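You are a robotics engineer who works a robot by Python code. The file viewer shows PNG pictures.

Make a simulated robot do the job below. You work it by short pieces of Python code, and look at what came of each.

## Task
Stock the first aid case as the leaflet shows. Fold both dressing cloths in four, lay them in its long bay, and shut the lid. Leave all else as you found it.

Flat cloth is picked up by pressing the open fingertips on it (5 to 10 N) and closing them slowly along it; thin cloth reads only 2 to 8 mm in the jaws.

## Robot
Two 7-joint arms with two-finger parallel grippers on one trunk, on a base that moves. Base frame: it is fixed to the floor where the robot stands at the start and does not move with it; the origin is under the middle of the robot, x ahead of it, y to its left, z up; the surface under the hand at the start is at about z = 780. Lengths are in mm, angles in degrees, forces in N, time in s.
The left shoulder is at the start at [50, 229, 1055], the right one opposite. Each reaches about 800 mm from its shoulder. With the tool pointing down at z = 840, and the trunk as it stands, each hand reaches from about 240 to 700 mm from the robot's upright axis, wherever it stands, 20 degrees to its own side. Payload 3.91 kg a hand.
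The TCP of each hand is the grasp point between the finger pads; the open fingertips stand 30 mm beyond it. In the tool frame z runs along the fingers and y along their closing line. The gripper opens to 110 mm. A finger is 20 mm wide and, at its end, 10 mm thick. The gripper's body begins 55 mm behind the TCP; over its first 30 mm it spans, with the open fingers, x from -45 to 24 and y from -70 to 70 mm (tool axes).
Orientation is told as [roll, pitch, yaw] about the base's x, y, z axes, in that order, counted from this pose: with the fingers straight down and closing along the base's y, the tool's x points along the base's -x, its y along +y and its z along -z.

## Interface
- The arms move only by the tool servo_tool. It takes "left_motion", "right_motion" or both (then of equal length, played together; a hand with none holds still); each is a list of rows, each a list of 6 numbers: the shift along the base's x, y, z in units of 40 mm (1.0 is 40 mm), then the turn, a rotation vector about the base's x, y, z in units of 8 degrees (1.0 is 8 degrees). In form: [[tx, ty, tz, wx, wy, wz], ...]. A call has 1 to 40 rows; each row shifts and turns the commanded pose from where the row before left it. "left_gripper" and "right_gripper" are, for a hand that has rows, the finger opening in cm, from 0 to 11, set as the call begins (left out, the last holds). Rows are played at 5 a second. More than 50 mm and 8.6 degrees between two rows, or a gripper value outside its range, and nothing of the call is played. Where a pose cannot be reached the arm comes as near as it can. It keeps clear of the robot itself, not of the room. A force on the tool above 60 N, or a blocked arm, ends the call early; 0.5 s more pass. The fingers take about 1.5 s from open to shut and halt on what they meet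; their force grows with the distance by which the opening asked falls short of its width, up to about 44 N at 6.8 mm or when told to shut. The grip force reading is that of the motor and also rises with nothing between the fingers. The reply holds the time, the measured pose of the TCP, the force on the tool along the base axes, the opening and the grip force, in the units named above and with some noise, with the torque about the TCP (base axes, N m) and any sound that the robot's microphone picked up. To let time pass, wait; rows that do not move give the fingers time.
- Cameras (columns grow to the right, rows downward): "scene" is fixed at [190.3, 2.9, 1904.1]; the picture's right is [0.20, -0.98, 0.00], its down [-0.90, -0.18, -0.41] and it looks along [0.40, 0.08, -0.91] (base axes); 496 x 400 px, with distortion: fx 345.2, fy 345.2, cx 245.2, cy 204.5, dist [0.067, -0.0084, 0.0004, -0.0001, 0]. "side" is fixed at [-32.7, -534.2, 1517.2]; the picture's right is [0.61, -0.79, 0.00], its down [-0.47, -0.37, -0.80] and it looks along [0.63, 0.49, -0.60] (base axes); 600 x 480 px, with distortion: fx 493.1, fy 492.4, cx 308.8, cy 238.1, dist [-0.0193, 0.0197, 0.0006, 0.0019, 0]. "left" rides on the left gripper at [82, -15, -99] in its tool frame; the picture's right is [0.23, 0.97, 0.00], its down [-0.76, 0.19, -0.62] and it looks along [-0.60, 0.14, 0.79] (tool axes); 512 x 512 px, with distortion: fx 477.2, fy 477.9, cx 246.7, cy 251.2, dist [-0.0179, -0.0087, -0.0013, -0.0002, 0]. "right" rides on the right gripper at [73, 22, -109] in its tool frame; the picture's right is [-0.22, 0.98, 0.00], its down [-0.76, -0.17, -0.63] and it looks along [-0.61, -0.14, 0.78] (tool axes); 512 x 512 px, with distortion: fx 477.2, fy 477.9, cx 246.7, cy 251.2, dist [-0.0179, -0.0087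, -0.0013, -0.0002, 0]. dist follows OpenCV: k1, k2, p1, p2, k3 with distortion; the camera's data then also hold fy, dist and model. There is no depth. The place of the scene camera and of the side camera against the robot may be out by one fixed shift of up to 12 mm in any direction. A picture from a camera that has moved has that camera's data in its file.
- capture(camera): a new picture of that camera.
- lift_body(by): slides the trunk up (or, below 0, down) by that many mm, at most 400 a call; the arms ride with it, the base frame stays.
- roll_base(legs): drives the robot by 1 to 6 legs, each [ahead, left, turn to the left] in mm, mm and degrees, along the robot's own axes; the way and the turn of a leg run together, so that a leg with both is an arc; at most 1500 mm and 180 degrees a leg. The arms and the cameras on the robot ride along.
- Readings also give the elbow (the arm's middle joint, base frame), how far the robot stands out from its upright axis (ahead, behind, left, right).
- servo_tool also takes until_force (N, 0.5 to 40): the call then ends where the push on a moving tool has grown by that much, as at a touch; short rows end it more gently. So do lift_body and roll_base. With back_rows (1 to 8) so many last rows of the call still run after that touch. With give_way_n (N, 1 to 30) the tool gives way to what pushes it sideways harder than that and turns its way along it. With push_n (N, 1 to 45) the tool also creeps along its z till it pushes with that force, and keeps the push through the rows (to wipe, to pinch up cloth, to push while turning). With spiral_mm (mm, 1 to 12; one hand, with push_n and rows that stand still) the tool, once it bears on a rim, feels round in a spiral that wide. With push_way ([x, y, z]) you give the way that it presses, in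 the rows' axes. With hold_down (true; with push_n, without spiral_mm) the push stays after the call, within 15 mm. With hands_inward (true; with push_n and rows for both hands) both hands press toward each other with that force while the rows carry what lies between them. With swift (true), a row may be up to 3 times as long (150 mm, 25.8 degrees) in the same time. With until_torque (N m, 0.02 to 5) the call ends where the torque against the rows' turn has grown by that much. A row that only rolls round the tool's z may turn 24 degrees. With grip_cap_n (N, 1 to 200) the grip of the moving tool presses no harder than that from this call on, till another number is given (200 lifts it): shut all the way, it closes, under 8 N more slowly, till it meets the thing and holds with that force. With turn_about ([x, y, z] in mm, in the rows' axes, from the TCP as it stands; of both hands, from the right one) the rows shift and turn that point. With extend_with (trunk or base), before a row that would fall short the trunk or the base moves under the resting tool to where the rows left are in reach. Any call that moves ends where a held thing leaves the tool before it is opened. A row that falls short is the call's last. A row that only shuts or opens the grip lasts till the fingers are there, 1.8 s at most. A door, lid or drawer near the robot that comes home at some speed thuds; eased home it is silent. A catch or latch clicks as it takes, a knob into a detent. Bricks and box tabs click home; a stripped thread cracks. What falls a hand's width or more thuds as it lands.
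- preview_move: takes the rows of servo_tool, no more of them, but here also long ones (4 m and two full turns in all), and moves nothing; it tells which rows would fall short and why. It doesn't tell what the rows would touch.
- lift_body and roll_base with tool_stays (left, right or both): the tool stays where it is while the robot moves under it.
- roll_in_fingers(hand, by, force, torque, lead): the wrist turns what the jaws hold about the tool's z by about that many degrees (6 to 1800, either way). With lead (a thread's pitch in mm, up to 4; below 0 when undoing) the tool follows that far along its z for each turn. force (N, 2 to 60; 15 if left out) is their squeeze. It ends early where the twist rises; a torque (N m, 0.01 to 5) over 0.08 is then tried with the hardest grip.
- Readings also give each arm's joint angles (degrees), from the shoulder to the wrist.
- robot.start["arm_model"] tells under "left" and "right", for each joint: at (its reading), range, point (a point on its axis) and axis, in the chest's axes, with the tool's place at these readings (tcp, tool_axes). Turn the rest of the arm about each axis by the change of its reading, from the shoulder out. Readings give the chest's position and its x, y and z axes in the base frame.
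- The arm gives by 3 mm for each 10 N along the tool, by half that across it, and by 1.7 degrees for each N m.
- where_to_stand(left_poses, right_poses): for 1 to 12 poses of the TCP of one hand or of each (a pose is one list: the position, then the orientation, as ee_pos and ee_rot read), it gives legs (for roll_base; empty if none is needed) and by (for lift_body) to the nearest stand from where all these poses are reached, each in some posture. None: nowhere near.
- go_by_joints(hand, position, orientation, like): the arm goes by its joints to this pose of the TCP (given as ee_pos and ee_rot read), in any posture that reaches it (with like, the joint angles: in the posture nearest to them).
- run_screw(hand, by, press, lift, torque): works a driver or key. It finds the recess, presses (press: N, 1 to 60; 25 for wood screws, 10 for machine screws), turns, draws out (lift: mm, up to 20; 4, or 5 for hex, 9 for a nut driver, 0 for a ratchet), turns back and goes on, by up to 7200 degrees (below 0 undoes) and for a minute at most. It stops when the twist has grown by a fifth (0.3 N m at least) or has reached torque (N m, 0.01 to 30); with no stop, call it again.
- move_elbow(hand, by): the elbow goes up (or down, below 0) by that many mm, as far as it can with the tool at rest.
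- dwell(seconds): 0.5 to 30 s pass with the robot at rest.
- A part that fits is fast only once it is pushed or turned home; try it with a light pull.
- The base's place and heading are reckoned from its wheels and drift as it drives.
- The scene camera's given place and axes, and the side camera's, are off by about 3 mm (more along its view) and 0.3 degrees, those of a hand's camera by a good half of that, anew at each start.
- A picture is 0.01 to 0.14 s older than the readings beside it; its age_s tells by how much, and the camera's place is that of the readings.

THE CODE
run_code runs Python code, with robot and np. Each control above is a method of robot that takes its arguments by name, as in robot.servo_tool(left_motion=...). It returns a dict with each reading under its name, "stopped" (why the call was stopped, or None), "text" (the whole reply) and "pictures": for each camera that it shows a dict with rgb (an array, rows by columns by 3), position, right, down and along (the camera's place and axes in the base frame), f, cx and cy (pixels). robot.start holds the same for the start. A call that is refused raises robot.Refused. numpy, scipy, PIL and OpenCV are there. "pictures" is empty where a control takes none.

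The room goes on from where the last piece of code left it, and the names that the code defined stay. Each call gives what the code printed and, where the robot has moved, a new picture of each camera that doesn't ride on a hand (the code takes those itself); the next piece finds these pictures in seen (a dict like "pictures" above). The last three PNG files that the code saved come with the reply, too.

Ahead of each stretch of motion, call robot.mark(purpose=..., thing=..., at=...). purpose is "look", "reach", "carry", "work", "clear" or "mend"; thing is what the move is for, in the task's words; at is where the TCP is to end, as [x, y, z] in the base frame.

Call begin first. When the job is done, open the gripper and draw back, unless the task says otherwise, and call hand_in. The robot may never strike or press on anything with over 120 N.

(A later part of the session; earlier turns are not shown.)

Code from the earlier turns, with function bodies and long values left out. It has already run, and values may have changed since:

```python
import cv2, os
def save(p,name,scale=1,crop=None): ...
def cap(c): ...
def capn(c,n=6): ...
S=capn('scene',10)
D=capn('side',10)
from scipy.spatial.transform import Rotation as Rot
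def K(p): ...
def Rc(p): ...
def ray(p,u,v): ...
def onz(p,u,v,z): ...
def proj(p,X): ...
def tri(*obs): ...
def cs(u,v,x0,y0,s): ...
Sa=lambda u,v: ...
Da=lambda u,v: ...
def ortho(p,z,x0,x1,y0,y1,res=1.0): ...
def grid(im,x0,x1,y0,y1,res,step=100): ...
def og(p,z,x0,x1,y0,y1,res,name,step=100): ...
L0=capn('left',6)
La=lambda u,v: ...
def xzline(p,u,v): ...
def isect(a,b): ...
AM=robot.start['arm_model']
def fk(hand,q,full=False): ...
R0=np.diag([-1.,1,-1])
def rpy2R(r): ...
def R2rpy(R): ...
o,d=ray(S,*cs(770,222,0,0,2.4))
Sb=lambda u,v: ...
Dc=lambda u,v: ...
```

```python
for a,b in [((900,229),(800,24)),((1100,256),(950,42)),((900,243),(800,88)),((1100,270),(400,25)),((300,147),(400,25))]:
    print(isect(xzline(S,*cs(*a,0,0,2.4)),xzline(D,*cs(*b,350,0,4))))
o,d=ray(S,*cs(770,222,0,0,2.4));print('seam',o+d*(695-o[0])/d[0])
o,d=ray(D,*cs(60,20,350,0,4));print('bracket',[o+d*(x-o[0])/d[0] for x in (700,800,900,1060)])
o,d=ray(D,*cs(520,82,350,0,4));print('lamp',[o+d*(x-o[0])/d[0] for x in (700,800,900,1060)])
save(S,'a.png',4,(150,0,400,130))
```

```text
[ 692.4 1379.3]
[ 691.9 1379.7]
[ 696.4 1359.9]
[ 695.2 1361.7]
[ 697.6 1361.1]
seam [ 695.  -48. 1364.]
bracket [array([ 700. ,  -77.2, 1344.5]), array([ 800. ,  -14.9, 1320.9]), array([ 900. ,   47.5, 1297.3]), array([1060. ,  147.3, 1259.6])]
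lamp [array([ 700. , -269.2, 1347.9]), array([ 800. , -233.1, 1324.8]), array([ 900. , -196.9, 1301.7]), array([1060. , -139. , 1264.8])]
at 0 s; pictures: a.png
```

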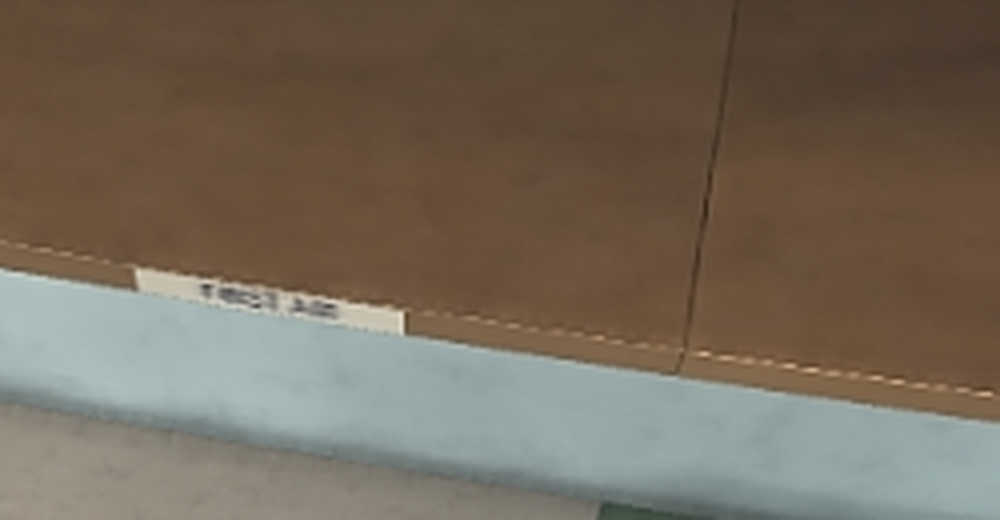

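```python
from scipy.optimize import least_squares
def Rz(a): return Rot.from_euler('z',a,degrees=True).as_matrix()
def Ry(a): return Rot.from_euler('y',a,degrees=True).as_matrix()
def Rx(a): return Rot.from_euler('x',a,degrees=True).as_matrix()
def down(yaw): return Rz(yaw)@R0
def ik(hand,P,R,base,q0,w=0.02):
    bx,by,h,zc=base;B=Rz(h);Pl=B.T@(np.array(P,float)-[bx,by,zc]);Rl=B.T@R
    lo,hi=np.array(AM[hand]['range']).T
    q0=np.clip(q0,lo+1.01,hi-1.01)
    def f(q):
        T,A=fk(hand,q);return np.r_[T-Pl,Rot.from_matrix(A@Rl.T).as_rotvec()*300,w*(q-q0)]
    s=least_squares(f,q0,bounds=(lo+1,hi-1),max_nfev=60);e=f(s.x)
    pts=fk(hand,s.x,True)[2]@B.T+[bx,by,zc]
    return s.x,round(np.linalg.norm(e[:6]),1),pts
def cageR(p,phi):
    a=np.array([np.cos(np.radians(p)),0,-np.sin(np.radians(p))]);b=np.array([0,1.,0]);c,s=np.cos(np.radians(phi)),np.sin(np.radians(phi))
    z=c*a+s*b;x=-s*a+c*b;y=np.cross(z,x);return np.array([x,y,z]).T
print(np.round(cageR(0,50),2),R2rpy(cageR(0,50)))
poses=[[506,-373,860,0,0,-45],[405,-388,860,0,0,-60],[535,630,860,0,0,60],[460,630,860,0,0,60],[460,322,860,0,0,30],[418,-88,860,0,0,-30]]
print(robot.where_to_stand(right_poses=poses))
base=(35,265,45,1100)
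q=np.array(AM['right']['at'])
for P,R in [([388,435,925],cageR(10,50)),([430,435,1080],cageR(30,50)),([600,435,1170],cageR(45,50)),([800,435,1190],cageR(55,50)),([535,630,850],down(60)),([460,630,850],down(60)),([460,322,850],down(45)),([560,100,950],down(0)),([418,-88,850],down(0)),([506,-373,850],down(-45)),([405,-388,850],down(-45))]:
    q,e,pts=ik('right',P,R,base,q);print(P,e,q,'elbow',pts[3],'wrist',pts[5])
```

```text
[[-0.8  0.   0.6]
 [ 0.6 -0.   0.8]
 [ 0.   1.   0. ]] [ 90.   0. -40.]
{'stopped': None, 'text': 'legs: [[150.0, 300.0, 0.0], [0.0, 0.0, 30.0]]\nby: 0.0', 'legs': [[150.0, 300.0, 0.0], [0.0, 0.0, 30.0]], 'by': 0.0, 'pictures': {}}
[388, 435, 925] 20.1 [ -36.9  -22.   -12.1  143.  -163.    26.7 -123.1] elbow [ 37.1 113.1 859.7] wrist [275.1 284.8 925.4]
[430, 435, 1080] 47.2 [  46.1   22.8  -25.5  143.  -163.   108.2  -30.7] elbow [467.7 215.6 912.7] wrist [ 346.9  329.8 1163.2]
[600, 435, 1170] 0.0 [  57.    27.5    0.5  116.4 -138.   105.3  -43.4] elbow [504.4 207.8 967.2] wrist [ 513.6  289.5 1256.4]
[800, 435, 1190] 0.0 [  80.6   30.4   -0.4   57.7 -136.4   89.7  -69. ] elbow [ 532.   216.3 1075.9] wrist [ 729.9  289.5 1290.1]
[535, 630, 850] 0.0 [  68.4    2.   -45.2   44.1 -137.1  100.7 -166.5] elbow [437.4 348.6 998.8] wrist [ 534.9  630.  1040. ]
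[460, 630, 850] 0.0 [  61.5    1.3  -46.1   61.4 -137.8  107.4 -154.4] elbow [424.5 341.2 964.3] wrist [ 459.9  630.  1040. ]
[460, 322, 850] 0.0 [  25.4   51.2  -26.9  129.1 -115.8  114.  -128.9] elbow [471.7  44.  926. ] wrist [ 459.9  322.  1040. ]
[560, 100, 950] 0.0 [ -45.    66.7   66.   121.7  -94.8  114.  -123.9] elbow [ 390.  -116.8 1019.6] wrist [ 560.   100.1 1140. ]
[418, -88, 850] 0.0 [ -65.    17.5   80.9  129.  -109.5  103.9 -169. ] elbow [ 126.9 -125.5  974.7] wrist [ 418.   -87.9 1040. ]
[506, -373, 850] 17.9 [ -65.    47.6   92.6   51.4 -117.5   94.6 -171. ] elbow [ 278.9 -157.7 1018.7] wrist [ 504.8 -355.  1039.3]
[405, -388, 850] 35.8 [ -65.    31.4   97.5   67.7 -120.    98.6 -171. ] elbow [ 194.8 -151.4  994.9] wrist [ 411.6 -355.3 1037.8]
at 0 s; pictures: scene, side
```

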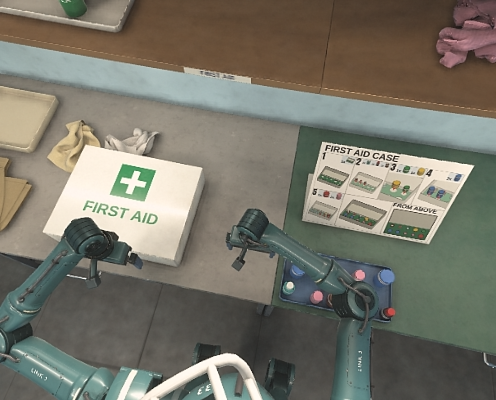

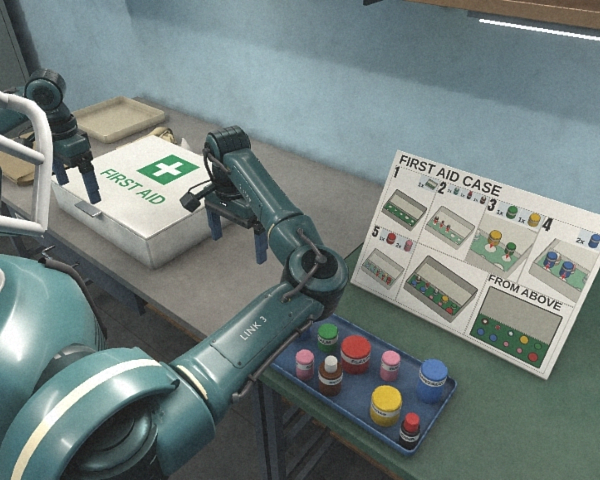

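```python
def ik(hand,P,R,base,q0,w=0.05,we=0.02,dz=0):
    bx,by,h,zc=base;B=Rz(h);Pl=B.T@(np.array(P,float)-[bx,by,zc]);Rl=B.T@R
    lo,hi=np.array(AM[hand]['range']).T
    q0=np.clip(q0,lo+1.01,hi-1.01)
    def f(q):
        T,A,pts=fk(hand,q,True);return np.r_[T-Pl,Rot.from_matrix(A@Rl.T).as_rotvec()*300,w*(q-q0),we*(pts[3][2]-pts[5][2]/2-dz)]
    s=least_squares(f,q0,bounds=(lo+1,hi-1),max_nfev=60);e=f(s.x)
    pts=fk(hand,s.x,True)[2]@B.T+[bx,by,zc]
    return s.x,round(np.linalg.norm(e[:6]),1),pts
def interp(P0,Ra,P1,Rb,n):
    rv=Rot.from_matrix(Rb@Ra.T).as_rotvec()
    return [(np.array(P0)+(np.array(P1)-np.array(P0))*t,Rot.from_rotvec(rv*t).as_matrix()@Ra) for t in np.arange(1,n+1)/n]
def sim(hand,way,base,q,n=6):
    T,A=fk(hand,q);B=Rz(base[2]);P=B@T+[base[0],base[1],base[3]];R=B@A
    for P1,R1 in way:
        em=0
        for p,r in interp(P,R,P1,R1,n):
            q,e,pts=ik(hand,p,r,base,q);em=max(em,e)
        P,R=np.array(P1,float),R1
        print(np.round(P),em,np.round(q),'elb',np.round(pts[3]),'wr',np.round(pts[5]))
    return q
HX,HZ,RT=750,876,358
def cage(th,p,phi,g,s,yc=462,off=0):
    # TCP pose: lower finger's inner face under the tab; s = reach under the lid
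    t,pp=np.radians([th,p]);u=np.array([-np.cos(t),0,np.sin(t)]);a=np.array([np.cos(pp),0,-np.sin(pp)]);n=np.array([np.sin(pp),0,np.cos(pp)])
    E=np.array([HX,yc,HZ])+RT*u
    C=E+s*a if th<=p else E-s*u
    R=cageR(p,phi);tip=C-10*np.sin(np.radians(abs(phi)))*a+n*(g/2-off)
    return tip-30*R[:,2],R
base=(80,325,25,1055)
way=[cage(0,40,20,70,24),cage(15,40,22,70,24),cage(30,42,28,70,24),cage(50,45,36,40,28),cage(70,48,44,40,40),cage(90,50,50,40,45),cage(105,52,52,40,42),cage(112,52,52,40,42)]
q=sim('right',way,base,np.array(AM['right']['at']))
way=[([600,250,1100],cageR(70,50)),([550,100,980],down(0)),([418,-88,950],down(-20)),([418,-88,860],down(-20)),([418,-88,950],down(-20)),([540,150,960],down(10)),([535,476,960],down(30)),([535,630,850],down(30)),([460,630,850],down(0)),([460,322,850],down(0)),([540,150,960],down(0)),([506,-373,860],down(-45)),([405,-388,860],down(-45)),([410,-178,850],down(-45))]
q=sim('right',way,base,q)
```

```text
[409. 452. 908.] 0.1 [  89.   13.  -97.  138. -142.  114.   42.] elb [ 521.  221. 1048.] wr [ 272.  387. 1022.]
[ 421.  451. 1000.] 0 [  97.   18.  -81.  138. -127.  114.   33.] elb [ 524.  197. 1097.] wr [ 286.  380. 1114.]
[ 458.  448. 1086.] 0 [ 102.   28.  -67.  132. -118.  105.   18.] elb [ 525.  140. 1123.] wr [ 333.  359. 1198.]
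[ 531.  444. 1164.] 0 [ 111.   39.  -69.  117. -106.   84.   -1.] elb [ 509.   71. 1153.] wr [ 422.  333. 1273.]
[ 637.  441. 1209.] 0 [117.  43. -79.  94. -92.  65. -25.] elb [ 497.   49. 1169.] wr [ 546.  309. 1311.]
[ 748.  439. 1222.] 0 [117.  36. -85.  63. -73.  57. -54.] elb [ 504.   86. 1174.] wr [ 669.  294. 1316.]
[ 831.  438. 1214.] 0.7 [114.  14. -82.  10. -59.  68. -86.] elb [ 497.  208. 1181.] wr [ 759.  289. 1306.]
[ 868.  438. 1202.] 24.4 [112.  13. -81.   8. -59.  65. -90.] elb [ 501.  213. 1170.] wr [ 771.  284. 1282.]
[ 600.  250. 1100.] 0.1 [ 129.   82. -101.  112.  -59.   63.  -42.] elb [ 396. -116. 1090.] wr [ 558.  104. 1215.]
[550. 100. 980.] 0 [ 136.   87. -114.  118.  -78.  108. -123.] elb [ 380. -128. 1074.] wr [ 550.  100. 1170.]
[418. -88. 950.] 0.1 [  84.  136.  -70.  126.  -77.  100. -143.] elb [ 131. -157. 1083.] wr [ 418.  -88. 1140.]
[418. -88. 860.] 0 [  89.  137.  -91.  129.  -90.   89. -143.] elb [ 125. -157. 1057.] wr [ 418.  -88. 1050.]
[418. -88. 950.] 0 [  81.  137.  -69.  126.  -76.   98. -143.] elb [ 129. -155. 1093.] wr [ 418.  -88. 1140.]
[540. 150. 960.] 0 [  78.   80.  -57.  122.  -81.  109. -122.] elb [ 415. -105. 1051.] wr [ 540.  150. 1150.]
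[535. 476. 960.] 0 [  99.   21.  -85.   87.  -82.   99. -118.] elb [ 526.  179. 1102.] wr [ 535.  476. 1150.]
[535. 630. 850.] 0 [  89.  -12.  -91.   43.  -90.   89. -131.] elb [ 459.  339. 1047.] wr [ 535.  630. 1040.]
[460. 630. 850.] 0 [ 89.  -9. -91.  61. -91.  89. -85.] elb [ 467.  330. 1047.] wr [ 460.  630. 1040.]
[460. 322. 850.] 0 [ 88.  50. -91. 129. -92.  89. -76.] elb [ 511.   26. 1048.] wr [ 460.  322. 1040.]
[540. 150. 960.] 0 [ 106.   81.  -88.  122.  -78.  104. -113.] elb [ 408. -109. 1074.] wr [ 540.  150. 1150.]
[ 506. -373.  860.] 9.5 [  90.  109.  -91.   47.  -90.   89. -171.] elb [ 276. -167. 1054.] wr [ 504. -363. 1050.]
[ 405. -388.  860.] 18.4 [  89.  126.  -91.   63.  -90.   88. -171.] elb [ 183. -170. 1057.] wr [ 407. -370. 1050.]
[ 410. -178.  850.] 0 [  92.  140.  -93.  113.  -92.   89. -136.] elb [ 111. -151. 1048.] wr [ 410. -178. 1040.]
at 0 s; pictures: none, as the robot has not moved
```

```python
from scipy.interpolate import PchipInterpolator
ST=dict(robot.start)
def upd(r):
    global ST
    ST={**ST,**{k:v for k,v in r.items() if k!='pictures'}};return r
def pose(h): return np.array(ST[h+'_ee_pos'],float),rpy2R(ST[h+'_ee_rot'])
def brief(r,hs=('right',)):
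    s='t=%.1f stop=%s'%(r.get('time',-1),r.get('stopped'))
    for h in hs: s+=' | %s %s %s F%s gap %s grip %s q%s'%(h,np.array(r[h+'_ee_pos']),np.array(r[h+'_ee_rot']),np.array(r[h+'_force']),r[h+'_finger_gap'],r[h+'_grip_force'],np.round(r[h+'_joint angles']).astype(int))
    for l in r['text'].split('\n'):
        if not any(l.startswith(k) for k in ['time','left_','right_','trunk','robot x','stands','chest']): s+='\n   '+l
    print(s)
def dense(P,R,way,blend=30):
    # polyline through the waypoints with rounded corners; returns positions, rotations, cost
    Ps=[np.array(P,float)]+[np.array(w[0],float) for w in way];Rs=[R]+[w[1] for w in way]
    bl=[0]+[(w[2] if len(w)>2 else blend) for w in way]
    seg=[max(np.linalg.norm(Ps[i+1]-Ps[i]),5*np.degrees(Rot.from_matrix(Rs[i+1]@Rs[i].T).magnitude()),1e-3) for i in range(len(way))]
    def at(i,t): return Ps[i]+(Ps[i+1]-Ps[i])*t,Rot.from_rotvec(Rot.from_matrix(Rs[i+1]@Rs[i].T).as_rotvec()*t).as_matrix()@Rs[i]
    def mix(a,b,t): return a[0]+(b[0]-a[0])*t,Rot.from_rotvec(Rot.from_matrix(b[1]@a[1].T).as_rotvec()*t).as_matrix()@a[1]
    out=[];n=len(way)
    b=[0]+[min(bl[i],seg[i-1]/2,seg[i]/2) for i in range(1,n)]+[0]
    for i in range(n):
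        t0,t1=b[i]/seg[i],1-b[i+1]/seg[i]
        for t in np.linspace(t0,t1,max(2,int(seg[i]*(t1-t0)/4))): out.append(at(i,t))
        if i<n-1 and b[i+1]>0:
            A,Bm,C=at(i,t1),(Ps[i+1],Rs[i+1]),at(i+1,b[i+1]/seg[i+1])
            for t in np.linspace(0,1,12)[1:-1]: out.append(mix(mix(A,Bm,t),mix(Bm,C,t),t))
    return out
def sample(out,v=40,w=7.5,acc=12,n=None):
    c=[0]
    for a,b in zip(out[:-1],out[1:]): c.append(c[-1]+max(np.linalg.norm(b[0]-a[0]),v/w*np.degrees(Rot.from_matrix(b[1]@a[1].T).magnitude()),1e-6))
    c=np.array(c);Lc=c[-1]
    def prof(n): 
        k=np.arange(n);return np.minimum(np.minimum((k+.6)*acc,(n-k-.4)*acc),v)
    m=1
    while prof(m).sum()<Lc: m+=1
    if n: m=max(m,n)
    s=np.cumsum(prof(m));s*=Lc/s[-1];res=[]
    for x in s:
        i=min(max(np.searchsorted(c,x)-1,0),len(out)-2);t=(x-c[i])/(c[i+1]-c[i]);a,b=out[i],out[i+1]
        res.append((a[0]+(b[0]-a[0])*t,Rot.from_rotvec(Rot.from_matrix(b[1]@a[1].T).as_rotvec()*t).as_matrix()@a[1]))
    return res
def torows(P,R,ps):
    rows=[]
    for p,r in ps:
        rows.append([float(x) for x in np.r_[(p-P)/40,np.degrees(Rot.from_matrix(r@R.T).as_rotvec())/8]]);P,R=p,r
    return rows
def plan(h,way,v=40,w=7.5,acc=12,blend=30,n=None):
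    P,R=pose(h);return torows(P,R,sample(dense(P,R,way,blend),v,w,acc,n))
def prev(h,way,**k):
    rows=plan(h,way,**k);r=robot.preview_move(**{h+'_motion':rows[:40]});print(len(rows),r['text']);return r
def go(h,way,g=None,v=40,w=7.5,acc=12,blend=30,hold=0,quiet=False,**k):
    rows=plan(h,way,v,w,acc,blend)+[[0]*6]*hold
    if g is not None: k[h+'_gripper']=g/10
    for i in range(0,len(rows),40):
        r=upd(robot.servo_tool(**{h+'_motion':rows[i:i+40]},**k))
        if r['stopped']: break
    if not quiet: brief(r,(h,))
    return r
robot.mark(purpose='reach',thing='first aid case lid',at=[493,557,942])
r=upd(robot.roll_base(legs=[[0,200,0],[106,106,25]]));print(r['text'])
```

```text
time: 3.9
left_ee_pos: [248.6, 820.5, 1002.9]
left_ee_rot: [-0.2, -0.3, 24.2]
left_force: [0.1, -0.2, 0.0]
left_torque: [0.02, 0.02, 0.01]
left_finger_gap: 110.0
left_grip_force: 0.1
left_joint angles: [86.9, 77.8, -59.4, 113.1, 100.8, -115.1, 37.1]
left_elbow: [-19.1, 861.9, 1061.0]
right_ee_pos: [495.2, 555.9, 941.9]
right_ee_rot: [-0.3, 0.4, 24.4]
right_force: [-0.4, 0.0, 0.2]
right_torque: [0.01, -0.06, 0.0]
right_finger_gap: 110.0
right_grip_force: 0.1
right_joint angles: [89.2, 3.9, -74.3, 75.6, -94.4, 105.4, -108.8]
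right_elbow: [504.0, 266.0, 1056.1]
trunk travel left (down, up): [-275.0, 228.0]
robot x, y, heading: [82.4, 328.4, 24.6]
stands out: [520.0, 300.0, 590.0, 300.0]
chest position: [80.0, 326.2, 1055.0]
chest axes: [[0.909, 0.4168, -0.0001], [-0.4168, 0.909, -0.0002], [0.0, 0.0002, 1.0]]
at 4 s; pictures: scene, side
```

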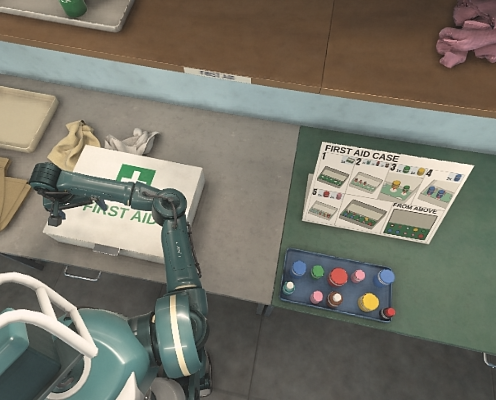

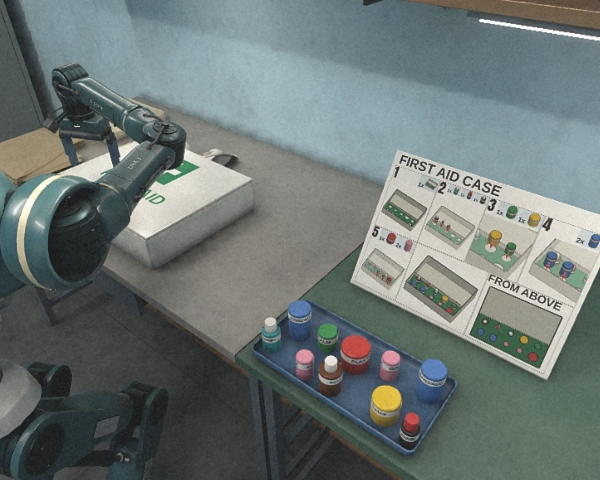

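```python
S1=capn('scene',10);D1=capn('side',10);R1=capn('right',4);L1=capn('left',4)
save(D1,'a.png',5,(240,285,470,465));save(S1,'b.png',8,(270,240,410,335))
save(np.hstack([R1['rgb'],L1['rgb']]),'c.png',1.4)
P,R=cage(0,40,20,70,24,yc=472,off=8);a=np.array([np.cos(np.radians(40)),0,-np.sin(np.radians(40))])
PRE=(P-45*a+[0,0,8],R);print(PRE[0])
prev('right',[(PRE[0]+[15,10,20],R),PRE]);
```

```text
[369.1 461.7 938.5]
19 right hand would fall short: row 18, 19 (row 18: the arm would meet the robot's body; short by 5.0 mm and 0.0 degrees; the last pose is in reach with the trunk moved by -50.0 mm; with extend_with the robot looks for a place from which the rows are in reach)
at 4 s; pictures: scene, side, a.png, b.png, c.png
```

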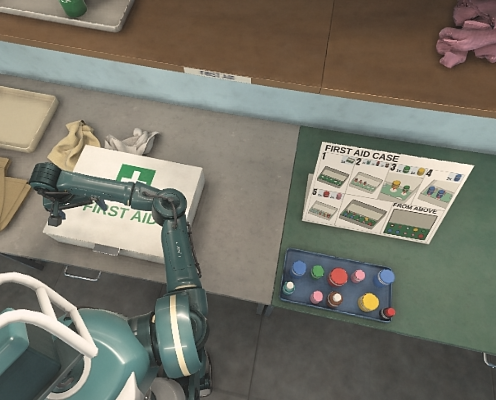

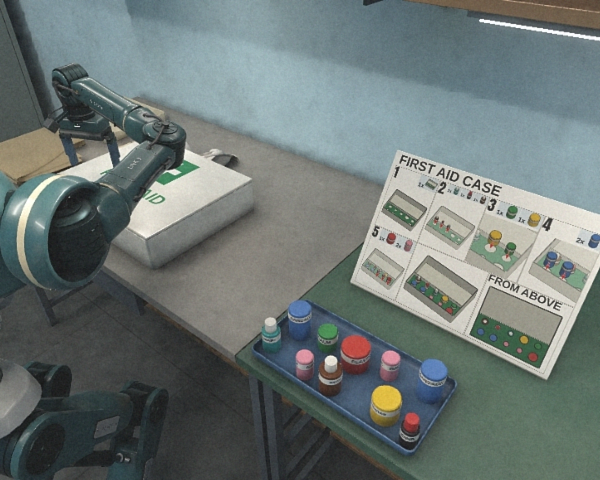

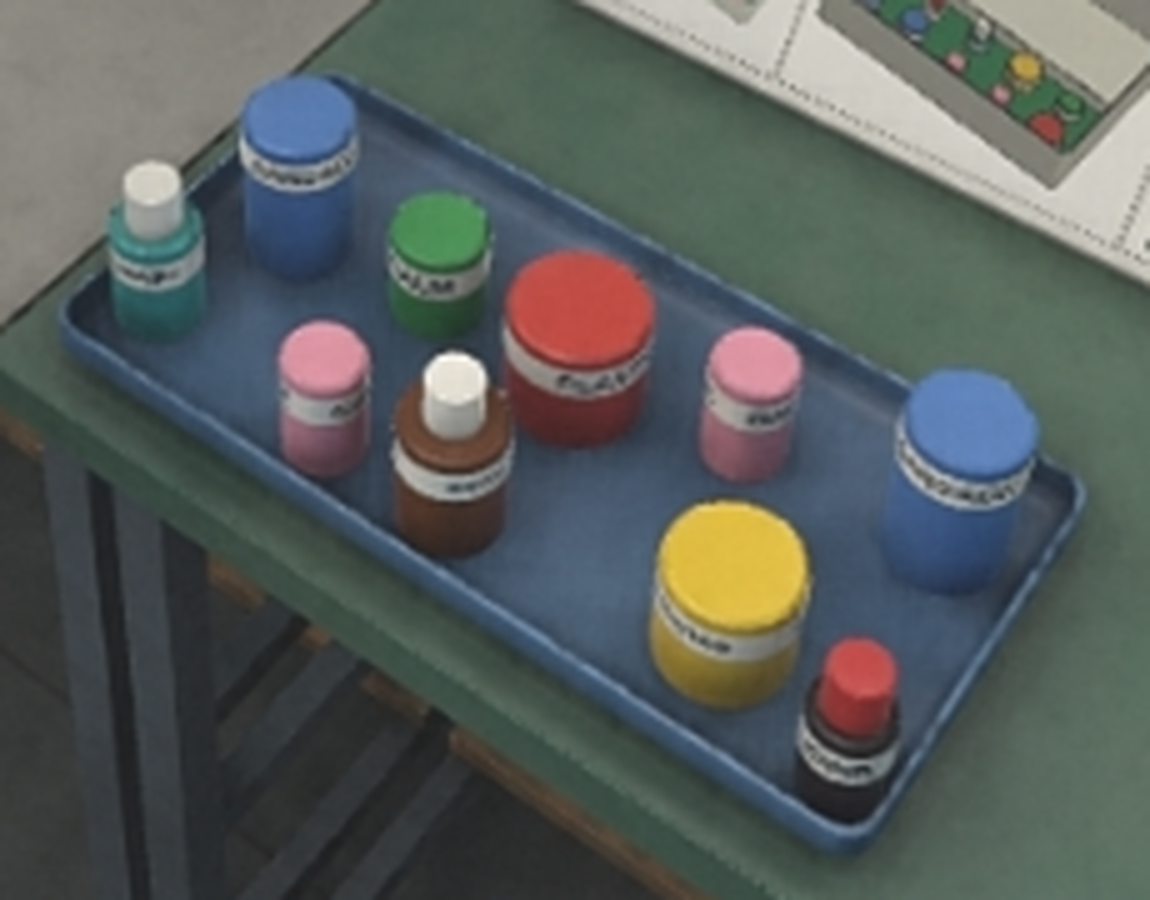

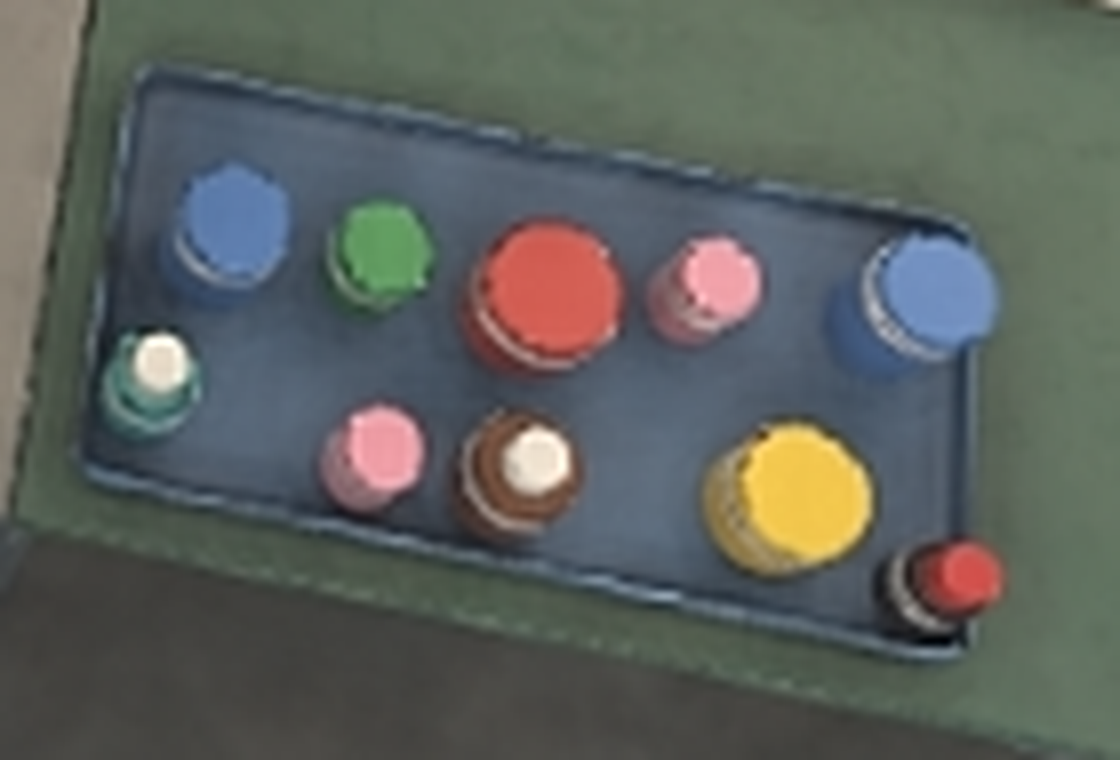

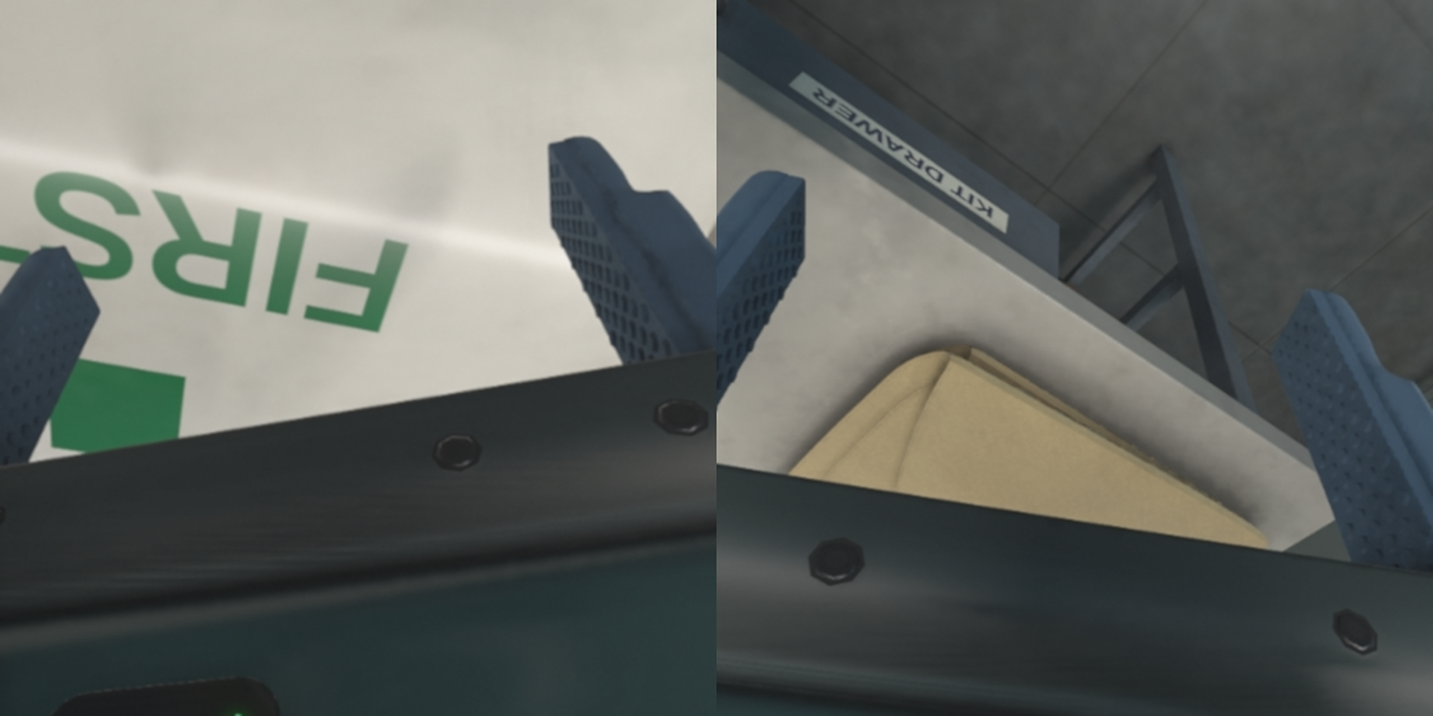

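```python
def av(p): return np.array([np.cos(np.radians(p)),0,-np.sin(np.radians(p))])
for p,phi in [(45,20),(48,25),(45,35),(50,15),(50,35)]:
    P,R=cage(0,p,phi,80,26,yc=472,off=7)
    PRE=(P-36*av(p),R);print(p,phi,PRE[0])
    prev('right',[(PRE[0]+[8,5,30],R),PRE+(0,),(P,R,0),cage(10,p,phi,80,26,472),cage(20,p,phi+3,80,26,472),cage(35,p,phi+8,80,26,472)],v=48)
```

```text
45 20 [385.9 461.7 928.8]
25 every row is in reach
48 25 [388.8 459.3 928.9]
25 every row is in reach
45 35 [386.8 454.8 927.8]
25 right hand would fall short: row 17 (row 17: joint 4 at its end (1 is at the shoulder); short by 7.0 mm and 4.0 degrees; another posture of the arm reaches the last pose; with extend_with the robot looks for a place from which the rows are in reach)
50 15 [390.6 464.2 929.1]
25 every row is in reach
50 35 [391.4 454.8 928.1]
25 right hand would fall short: row 18 (row 18: joint 4 at its end (1 is at the shoulder); short by 21.0 mm and 0.0 degrees; another posture of the arm reaches the last pose; with extend_with the robot looks for a place from which the rows are in reach)
at 4 s; pictures: scene, side
```

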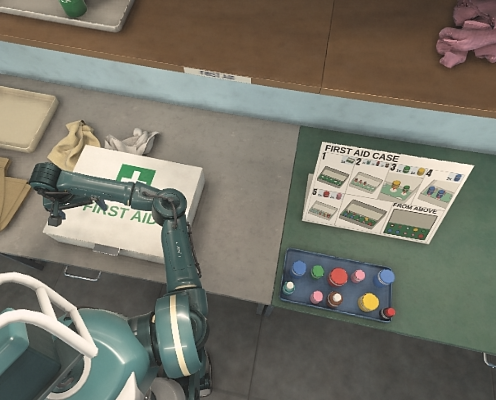

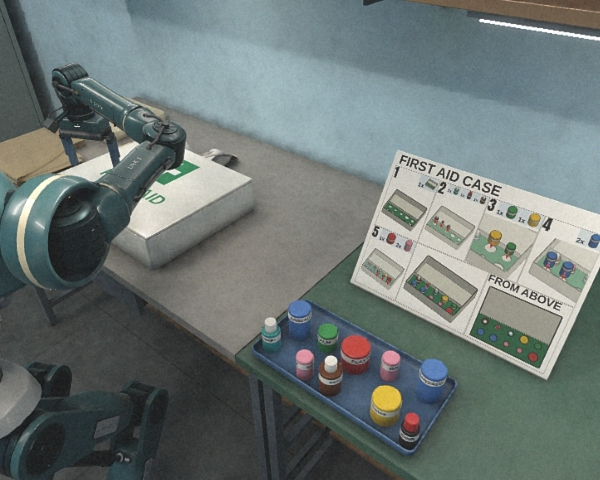

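```python
P,R=cage(0,45,20,80,26,yc=472,off=7);PRE=(P-36*av(45),R)
robot.mark(purpose='reach',thing='first aid case lid',at=PRE[0].tolist())
go('right',[(PRE[0]+[6,5,40],R,25),PRE],g=80,v=45)
R2=capn('right',3);save(R2,'a.png',2)
S2=capn('scene',4);D2=capn('side',4)
print(proj(R2,[[392,428,880],[392,501,880],[417,428,880],[417,501,880]])*2)
```

```text
t=8.4 stop=None | right [386.8 462.7 929.2] [ 47.   14.2 -75.4] F[-1.8 -1.   2.9] gap 80.0 grip 0.2 q[ 105    8  -99  137 -124  103   54]
   right joints allow a turn about the tool's z of: [120.0, -250.0]
[[351.  584.2]
 [242.2 191. ]
 [451.1 535.7]
 [363.7 168.4]]
at 8 s; pictures: scene, side, a.png
```

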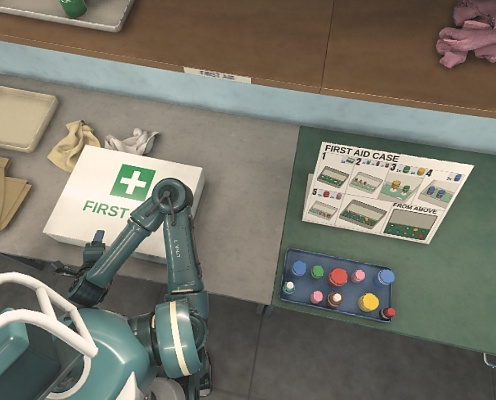

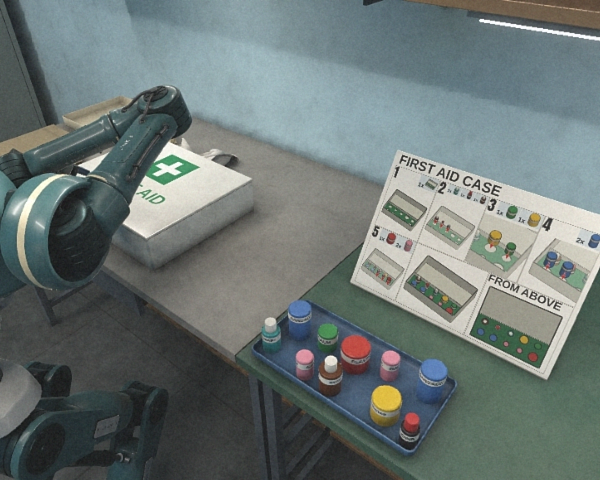

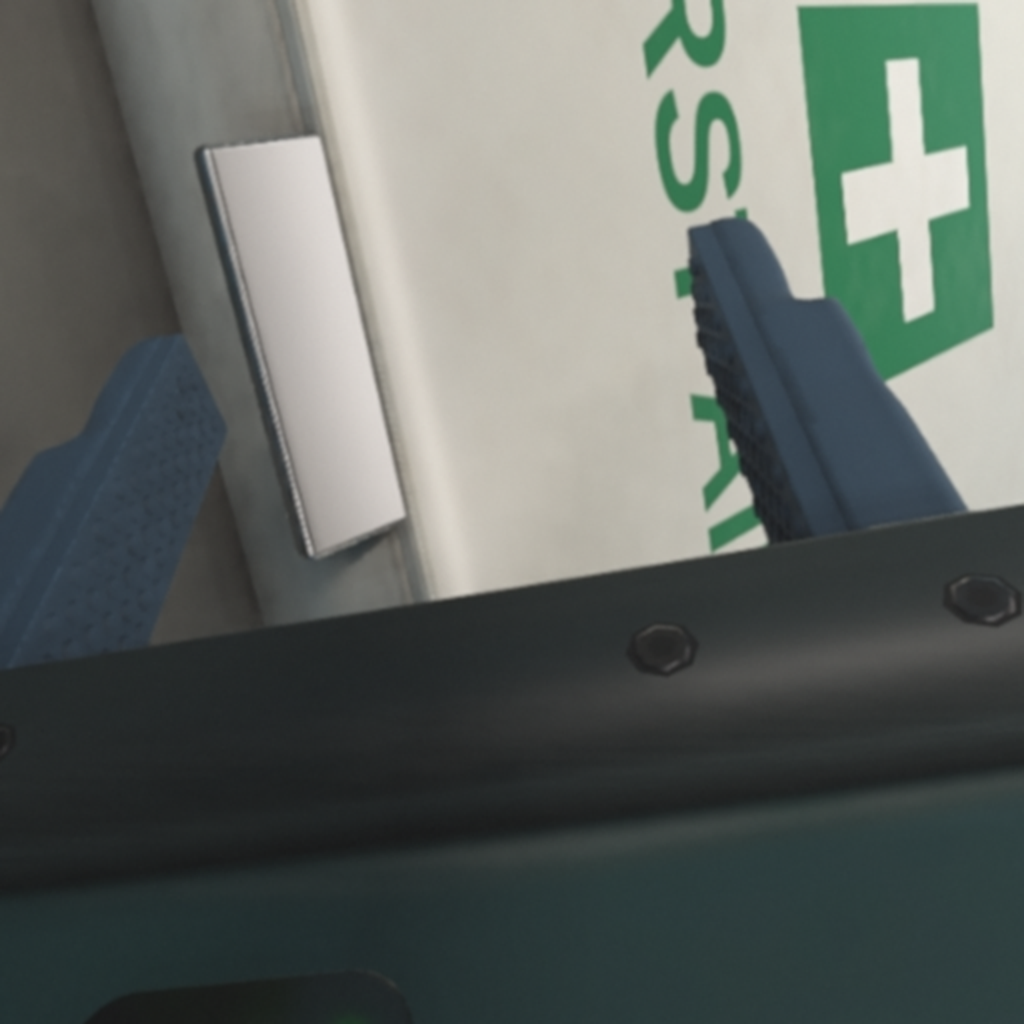

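```python
X,e=tri((R1,)+cs(185,377,0,0,1.4),(R2,)+cs(798,6,0,0,2));print('green FL',X,e)
for z in (876,880,884):
    print(z,[onz(R2,*cs(u,v,0,0,2),z) for u,v in [(207,148),(318,136),(314,555),(404,518),(798,6),(977,4),(994,326)]])
# finger tip corners as seen, against the model
P,R=pose('right')
for sx,sy in [(10,40),(-10,40),(10,-40),(-10,-40)]: print(sx,sy,proj(R2,P+R@[sx,sy,30])*2+.5)
```

```text
green FL [585.8 523.8 867.2] [0.6, 0.6]
876 [array([389.8, 509. , 876. ]), array([411.6, 508.2, 876. ]), array([388.1, 435.2, 876. ]), array([409.4, 434.5, 876. ]), array([570.9, 522.5, 876. ]), array([681.3, 518.6, 876. ]), array([681.1, 406.6, 876. ])]
880 [array([387.8, 508.6, 880. ]), array([409.1, 507.8, 880. ]), array([386.2, 436.6, 880. ]), array([407. , 435.9, 880. ]), array([564.4, 521.8, 880. ]), array([672. , 517.9, 880. ]), array([671.8, 408.8, 880. ])]
884 [array([385.9, 508.2, 884. ]), array([406.6, 507.4, 884. ]), array([384.3, 438.1, 884. ]), array([404.6, 437.4, 884. ]), array([557.9, 521. , 884. ]), array([662.7, 517.2, 884. ]), array([662.5, 411. , 884. ])]
10 40 [694. 218.]
-10 40 [705.  333.7]
10 -40 [197.  322.2]
-10 -40 [243.5 422.8]
at 8 s; pictures: none, as the robot has not moved
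```

```python
CR=np.array([73,22,-109.])
def toolcam(p,P,R): return R.T@(np.array(p['position'])-P),Rc(p)@R
P,R=pose('right');c0,M0=toolcam(R2,P,R);print(c0,np.round(M0,3).tolist())
obs=[((10,55,30),cs(549,145,0,0,1.4)),((-10,55,30),cs(552,222,0,0,1.4)),((10,-55,30),cs(66,247,0,0,1.4)),((-10,-55,30),cs(100,312,0,0,1.4)),((10,40,30),cs(690,229,0,0,2)),((10,-40,30),cs(184,337,0,0,2)),((-10,-40,30),cs(226,432,0,0,2))]
def tc(d): 
    q=dict(R2);q.update(position=c0+d,right=M0[0],down=M0[1],along=M0[2]);return q
s=least_squares(lambda d:np.r_[np.concatenate([proj(tc(d),X)-uv for X,uv in obs]),d*0.5],np.zeros(3));print(s.x,s.fun)
save(R2,'a.png',6,(30,140,150,260));save(R2,'b.png',6,(320,90,440,210));save(R1,'c.png',6,(0,150,120,270))
```

```text
[  71.7   22.6 -108.4] [[-0.217, 0.976, -0.002], [-0.761, -0.17, -0.627], [-0.612, -0.135, 0.779]]
[-0.3  2.   3. ] [ 1.  -0.8  0.8  4.  -0.1 -1.4  2.6  1.4 -3.1 -1.1 -1.9 -2.5  1.3  0.6
 -0.1  1.   1.5]
at 8 s; pictures: a.png, b.png, c.png
```

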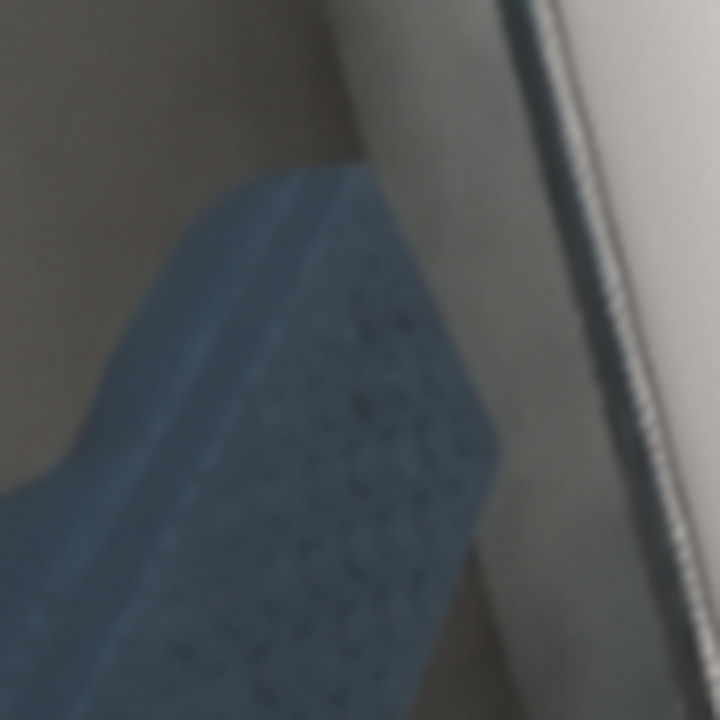

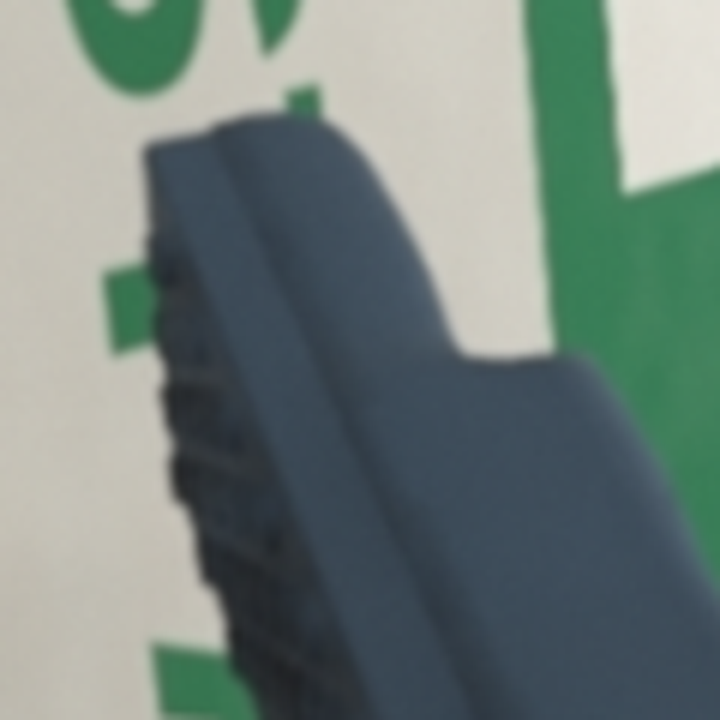

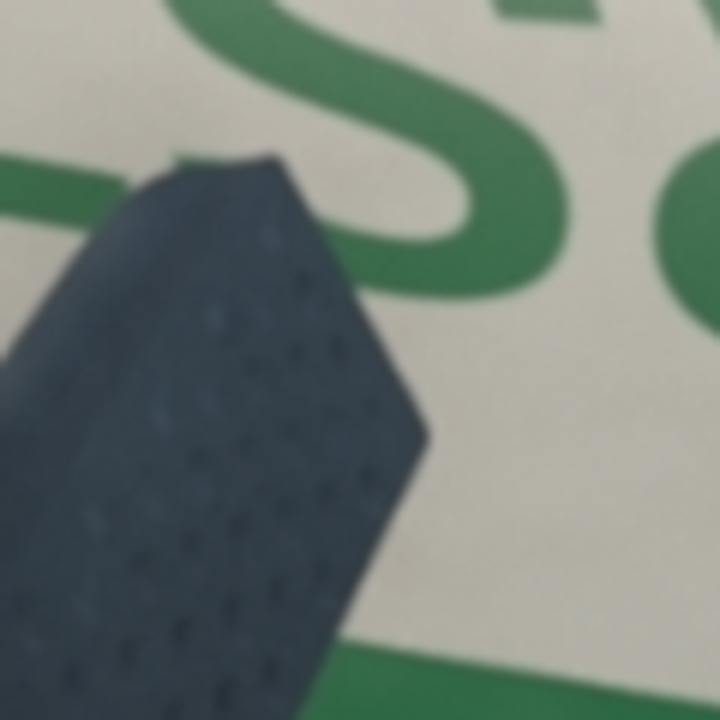

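```python
CAMD={'right':np.array([0,2.,2.]),'left':np.zeros(3)}
def hcap(h,n=2):
    p=capn(h,n);P,R=pose(h);p['position']=np.array(p['position'])+R@CAMD[h];p['P']=P;p['R']=R;p['gap']=ST[h+'_finger_gap'];return p
HX,HZ,RT=745,867,351
robot.mark(purpose='work',thing='first aid case lid',at=cage(8,45,20,80,24,472)[0].tolist())
P,R=cage(0,45,20,80,24,472,off=4)
go('right',[(P-30*av(45),R,5),(P,R,3),cage(1,45,20,80,24,472)+(3,),cage(6,45,20,80,24,472)],v=10,acc=5,until_force=18)
R3=hcap('right');save(R3,'a.png',2)
```

```text
t=12.0 stop=None | right [416.5 461.5 935.9] [ 46.1  13.9 -75.5] F[-4.4 -1.2 -1.5] gap 80.5 grip 2.4 q[ 110   14 -102  136 -123   95   49]
   right joints allow a turn about the tool's z of: [140.0, -250.0]
at 12 s; pictures: scene, side, a.png
```

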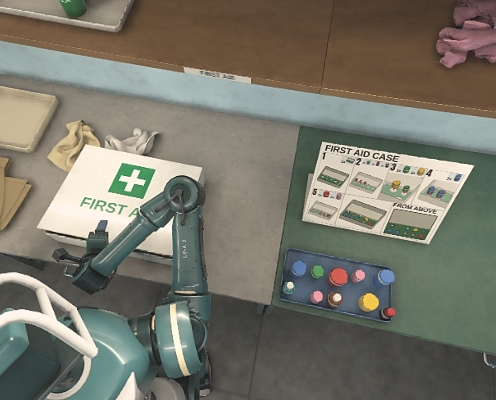

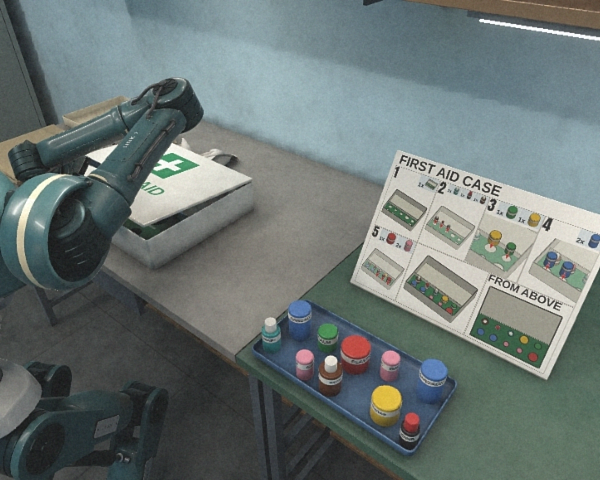

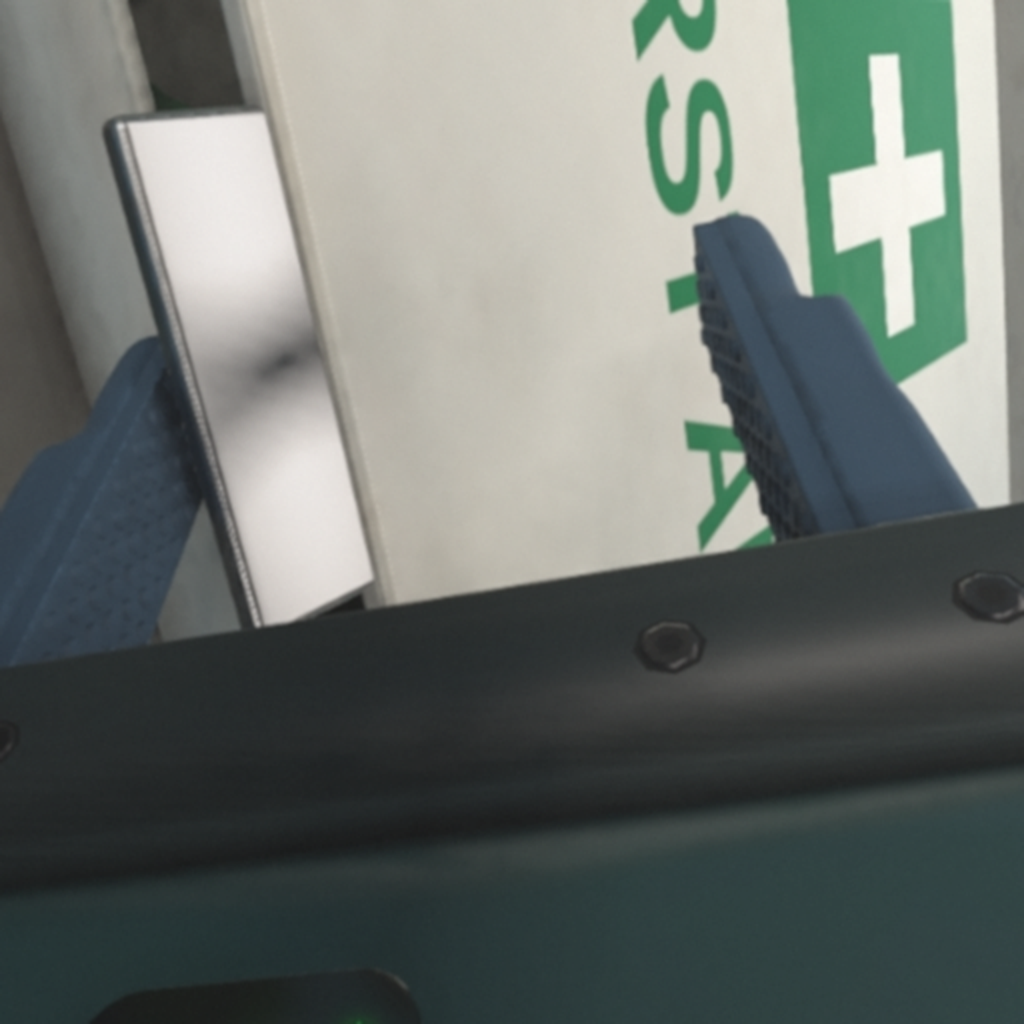

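```python
def onplane(p,u,v,X0,n):
    o,d=ray(p,u,v);return o+d*((np.array(X0)-o)@n)/(d@n)
P,R=pose('right')
for uv in [(108,135),(165,362),(203,497),(245,625)]:
    X=onplane(R3,*cs(*uv,0,0,2),P+R@[0,-40,0],R[:,1]);print(X,R.T@(X-P))
Sx=capn('scene',4);Dx=capn('side',4);save(Dx,'a.png',8,(110,130,270,280));save(Sx,'b.png',6,(20,130,220,280))
```

```text
[401.2 510.6 893.9] [ 39.8 -40.   35. ]
[398.1 477.7 897.4] [ 10.4 -40.   19.3]
[397.  456.4 898.7] [ -9.  -40.   10.5]
[397.2 433.8 898.6] [-30.3 -40.    3. ]
at 12 s; pictures: a.png, b.png
```

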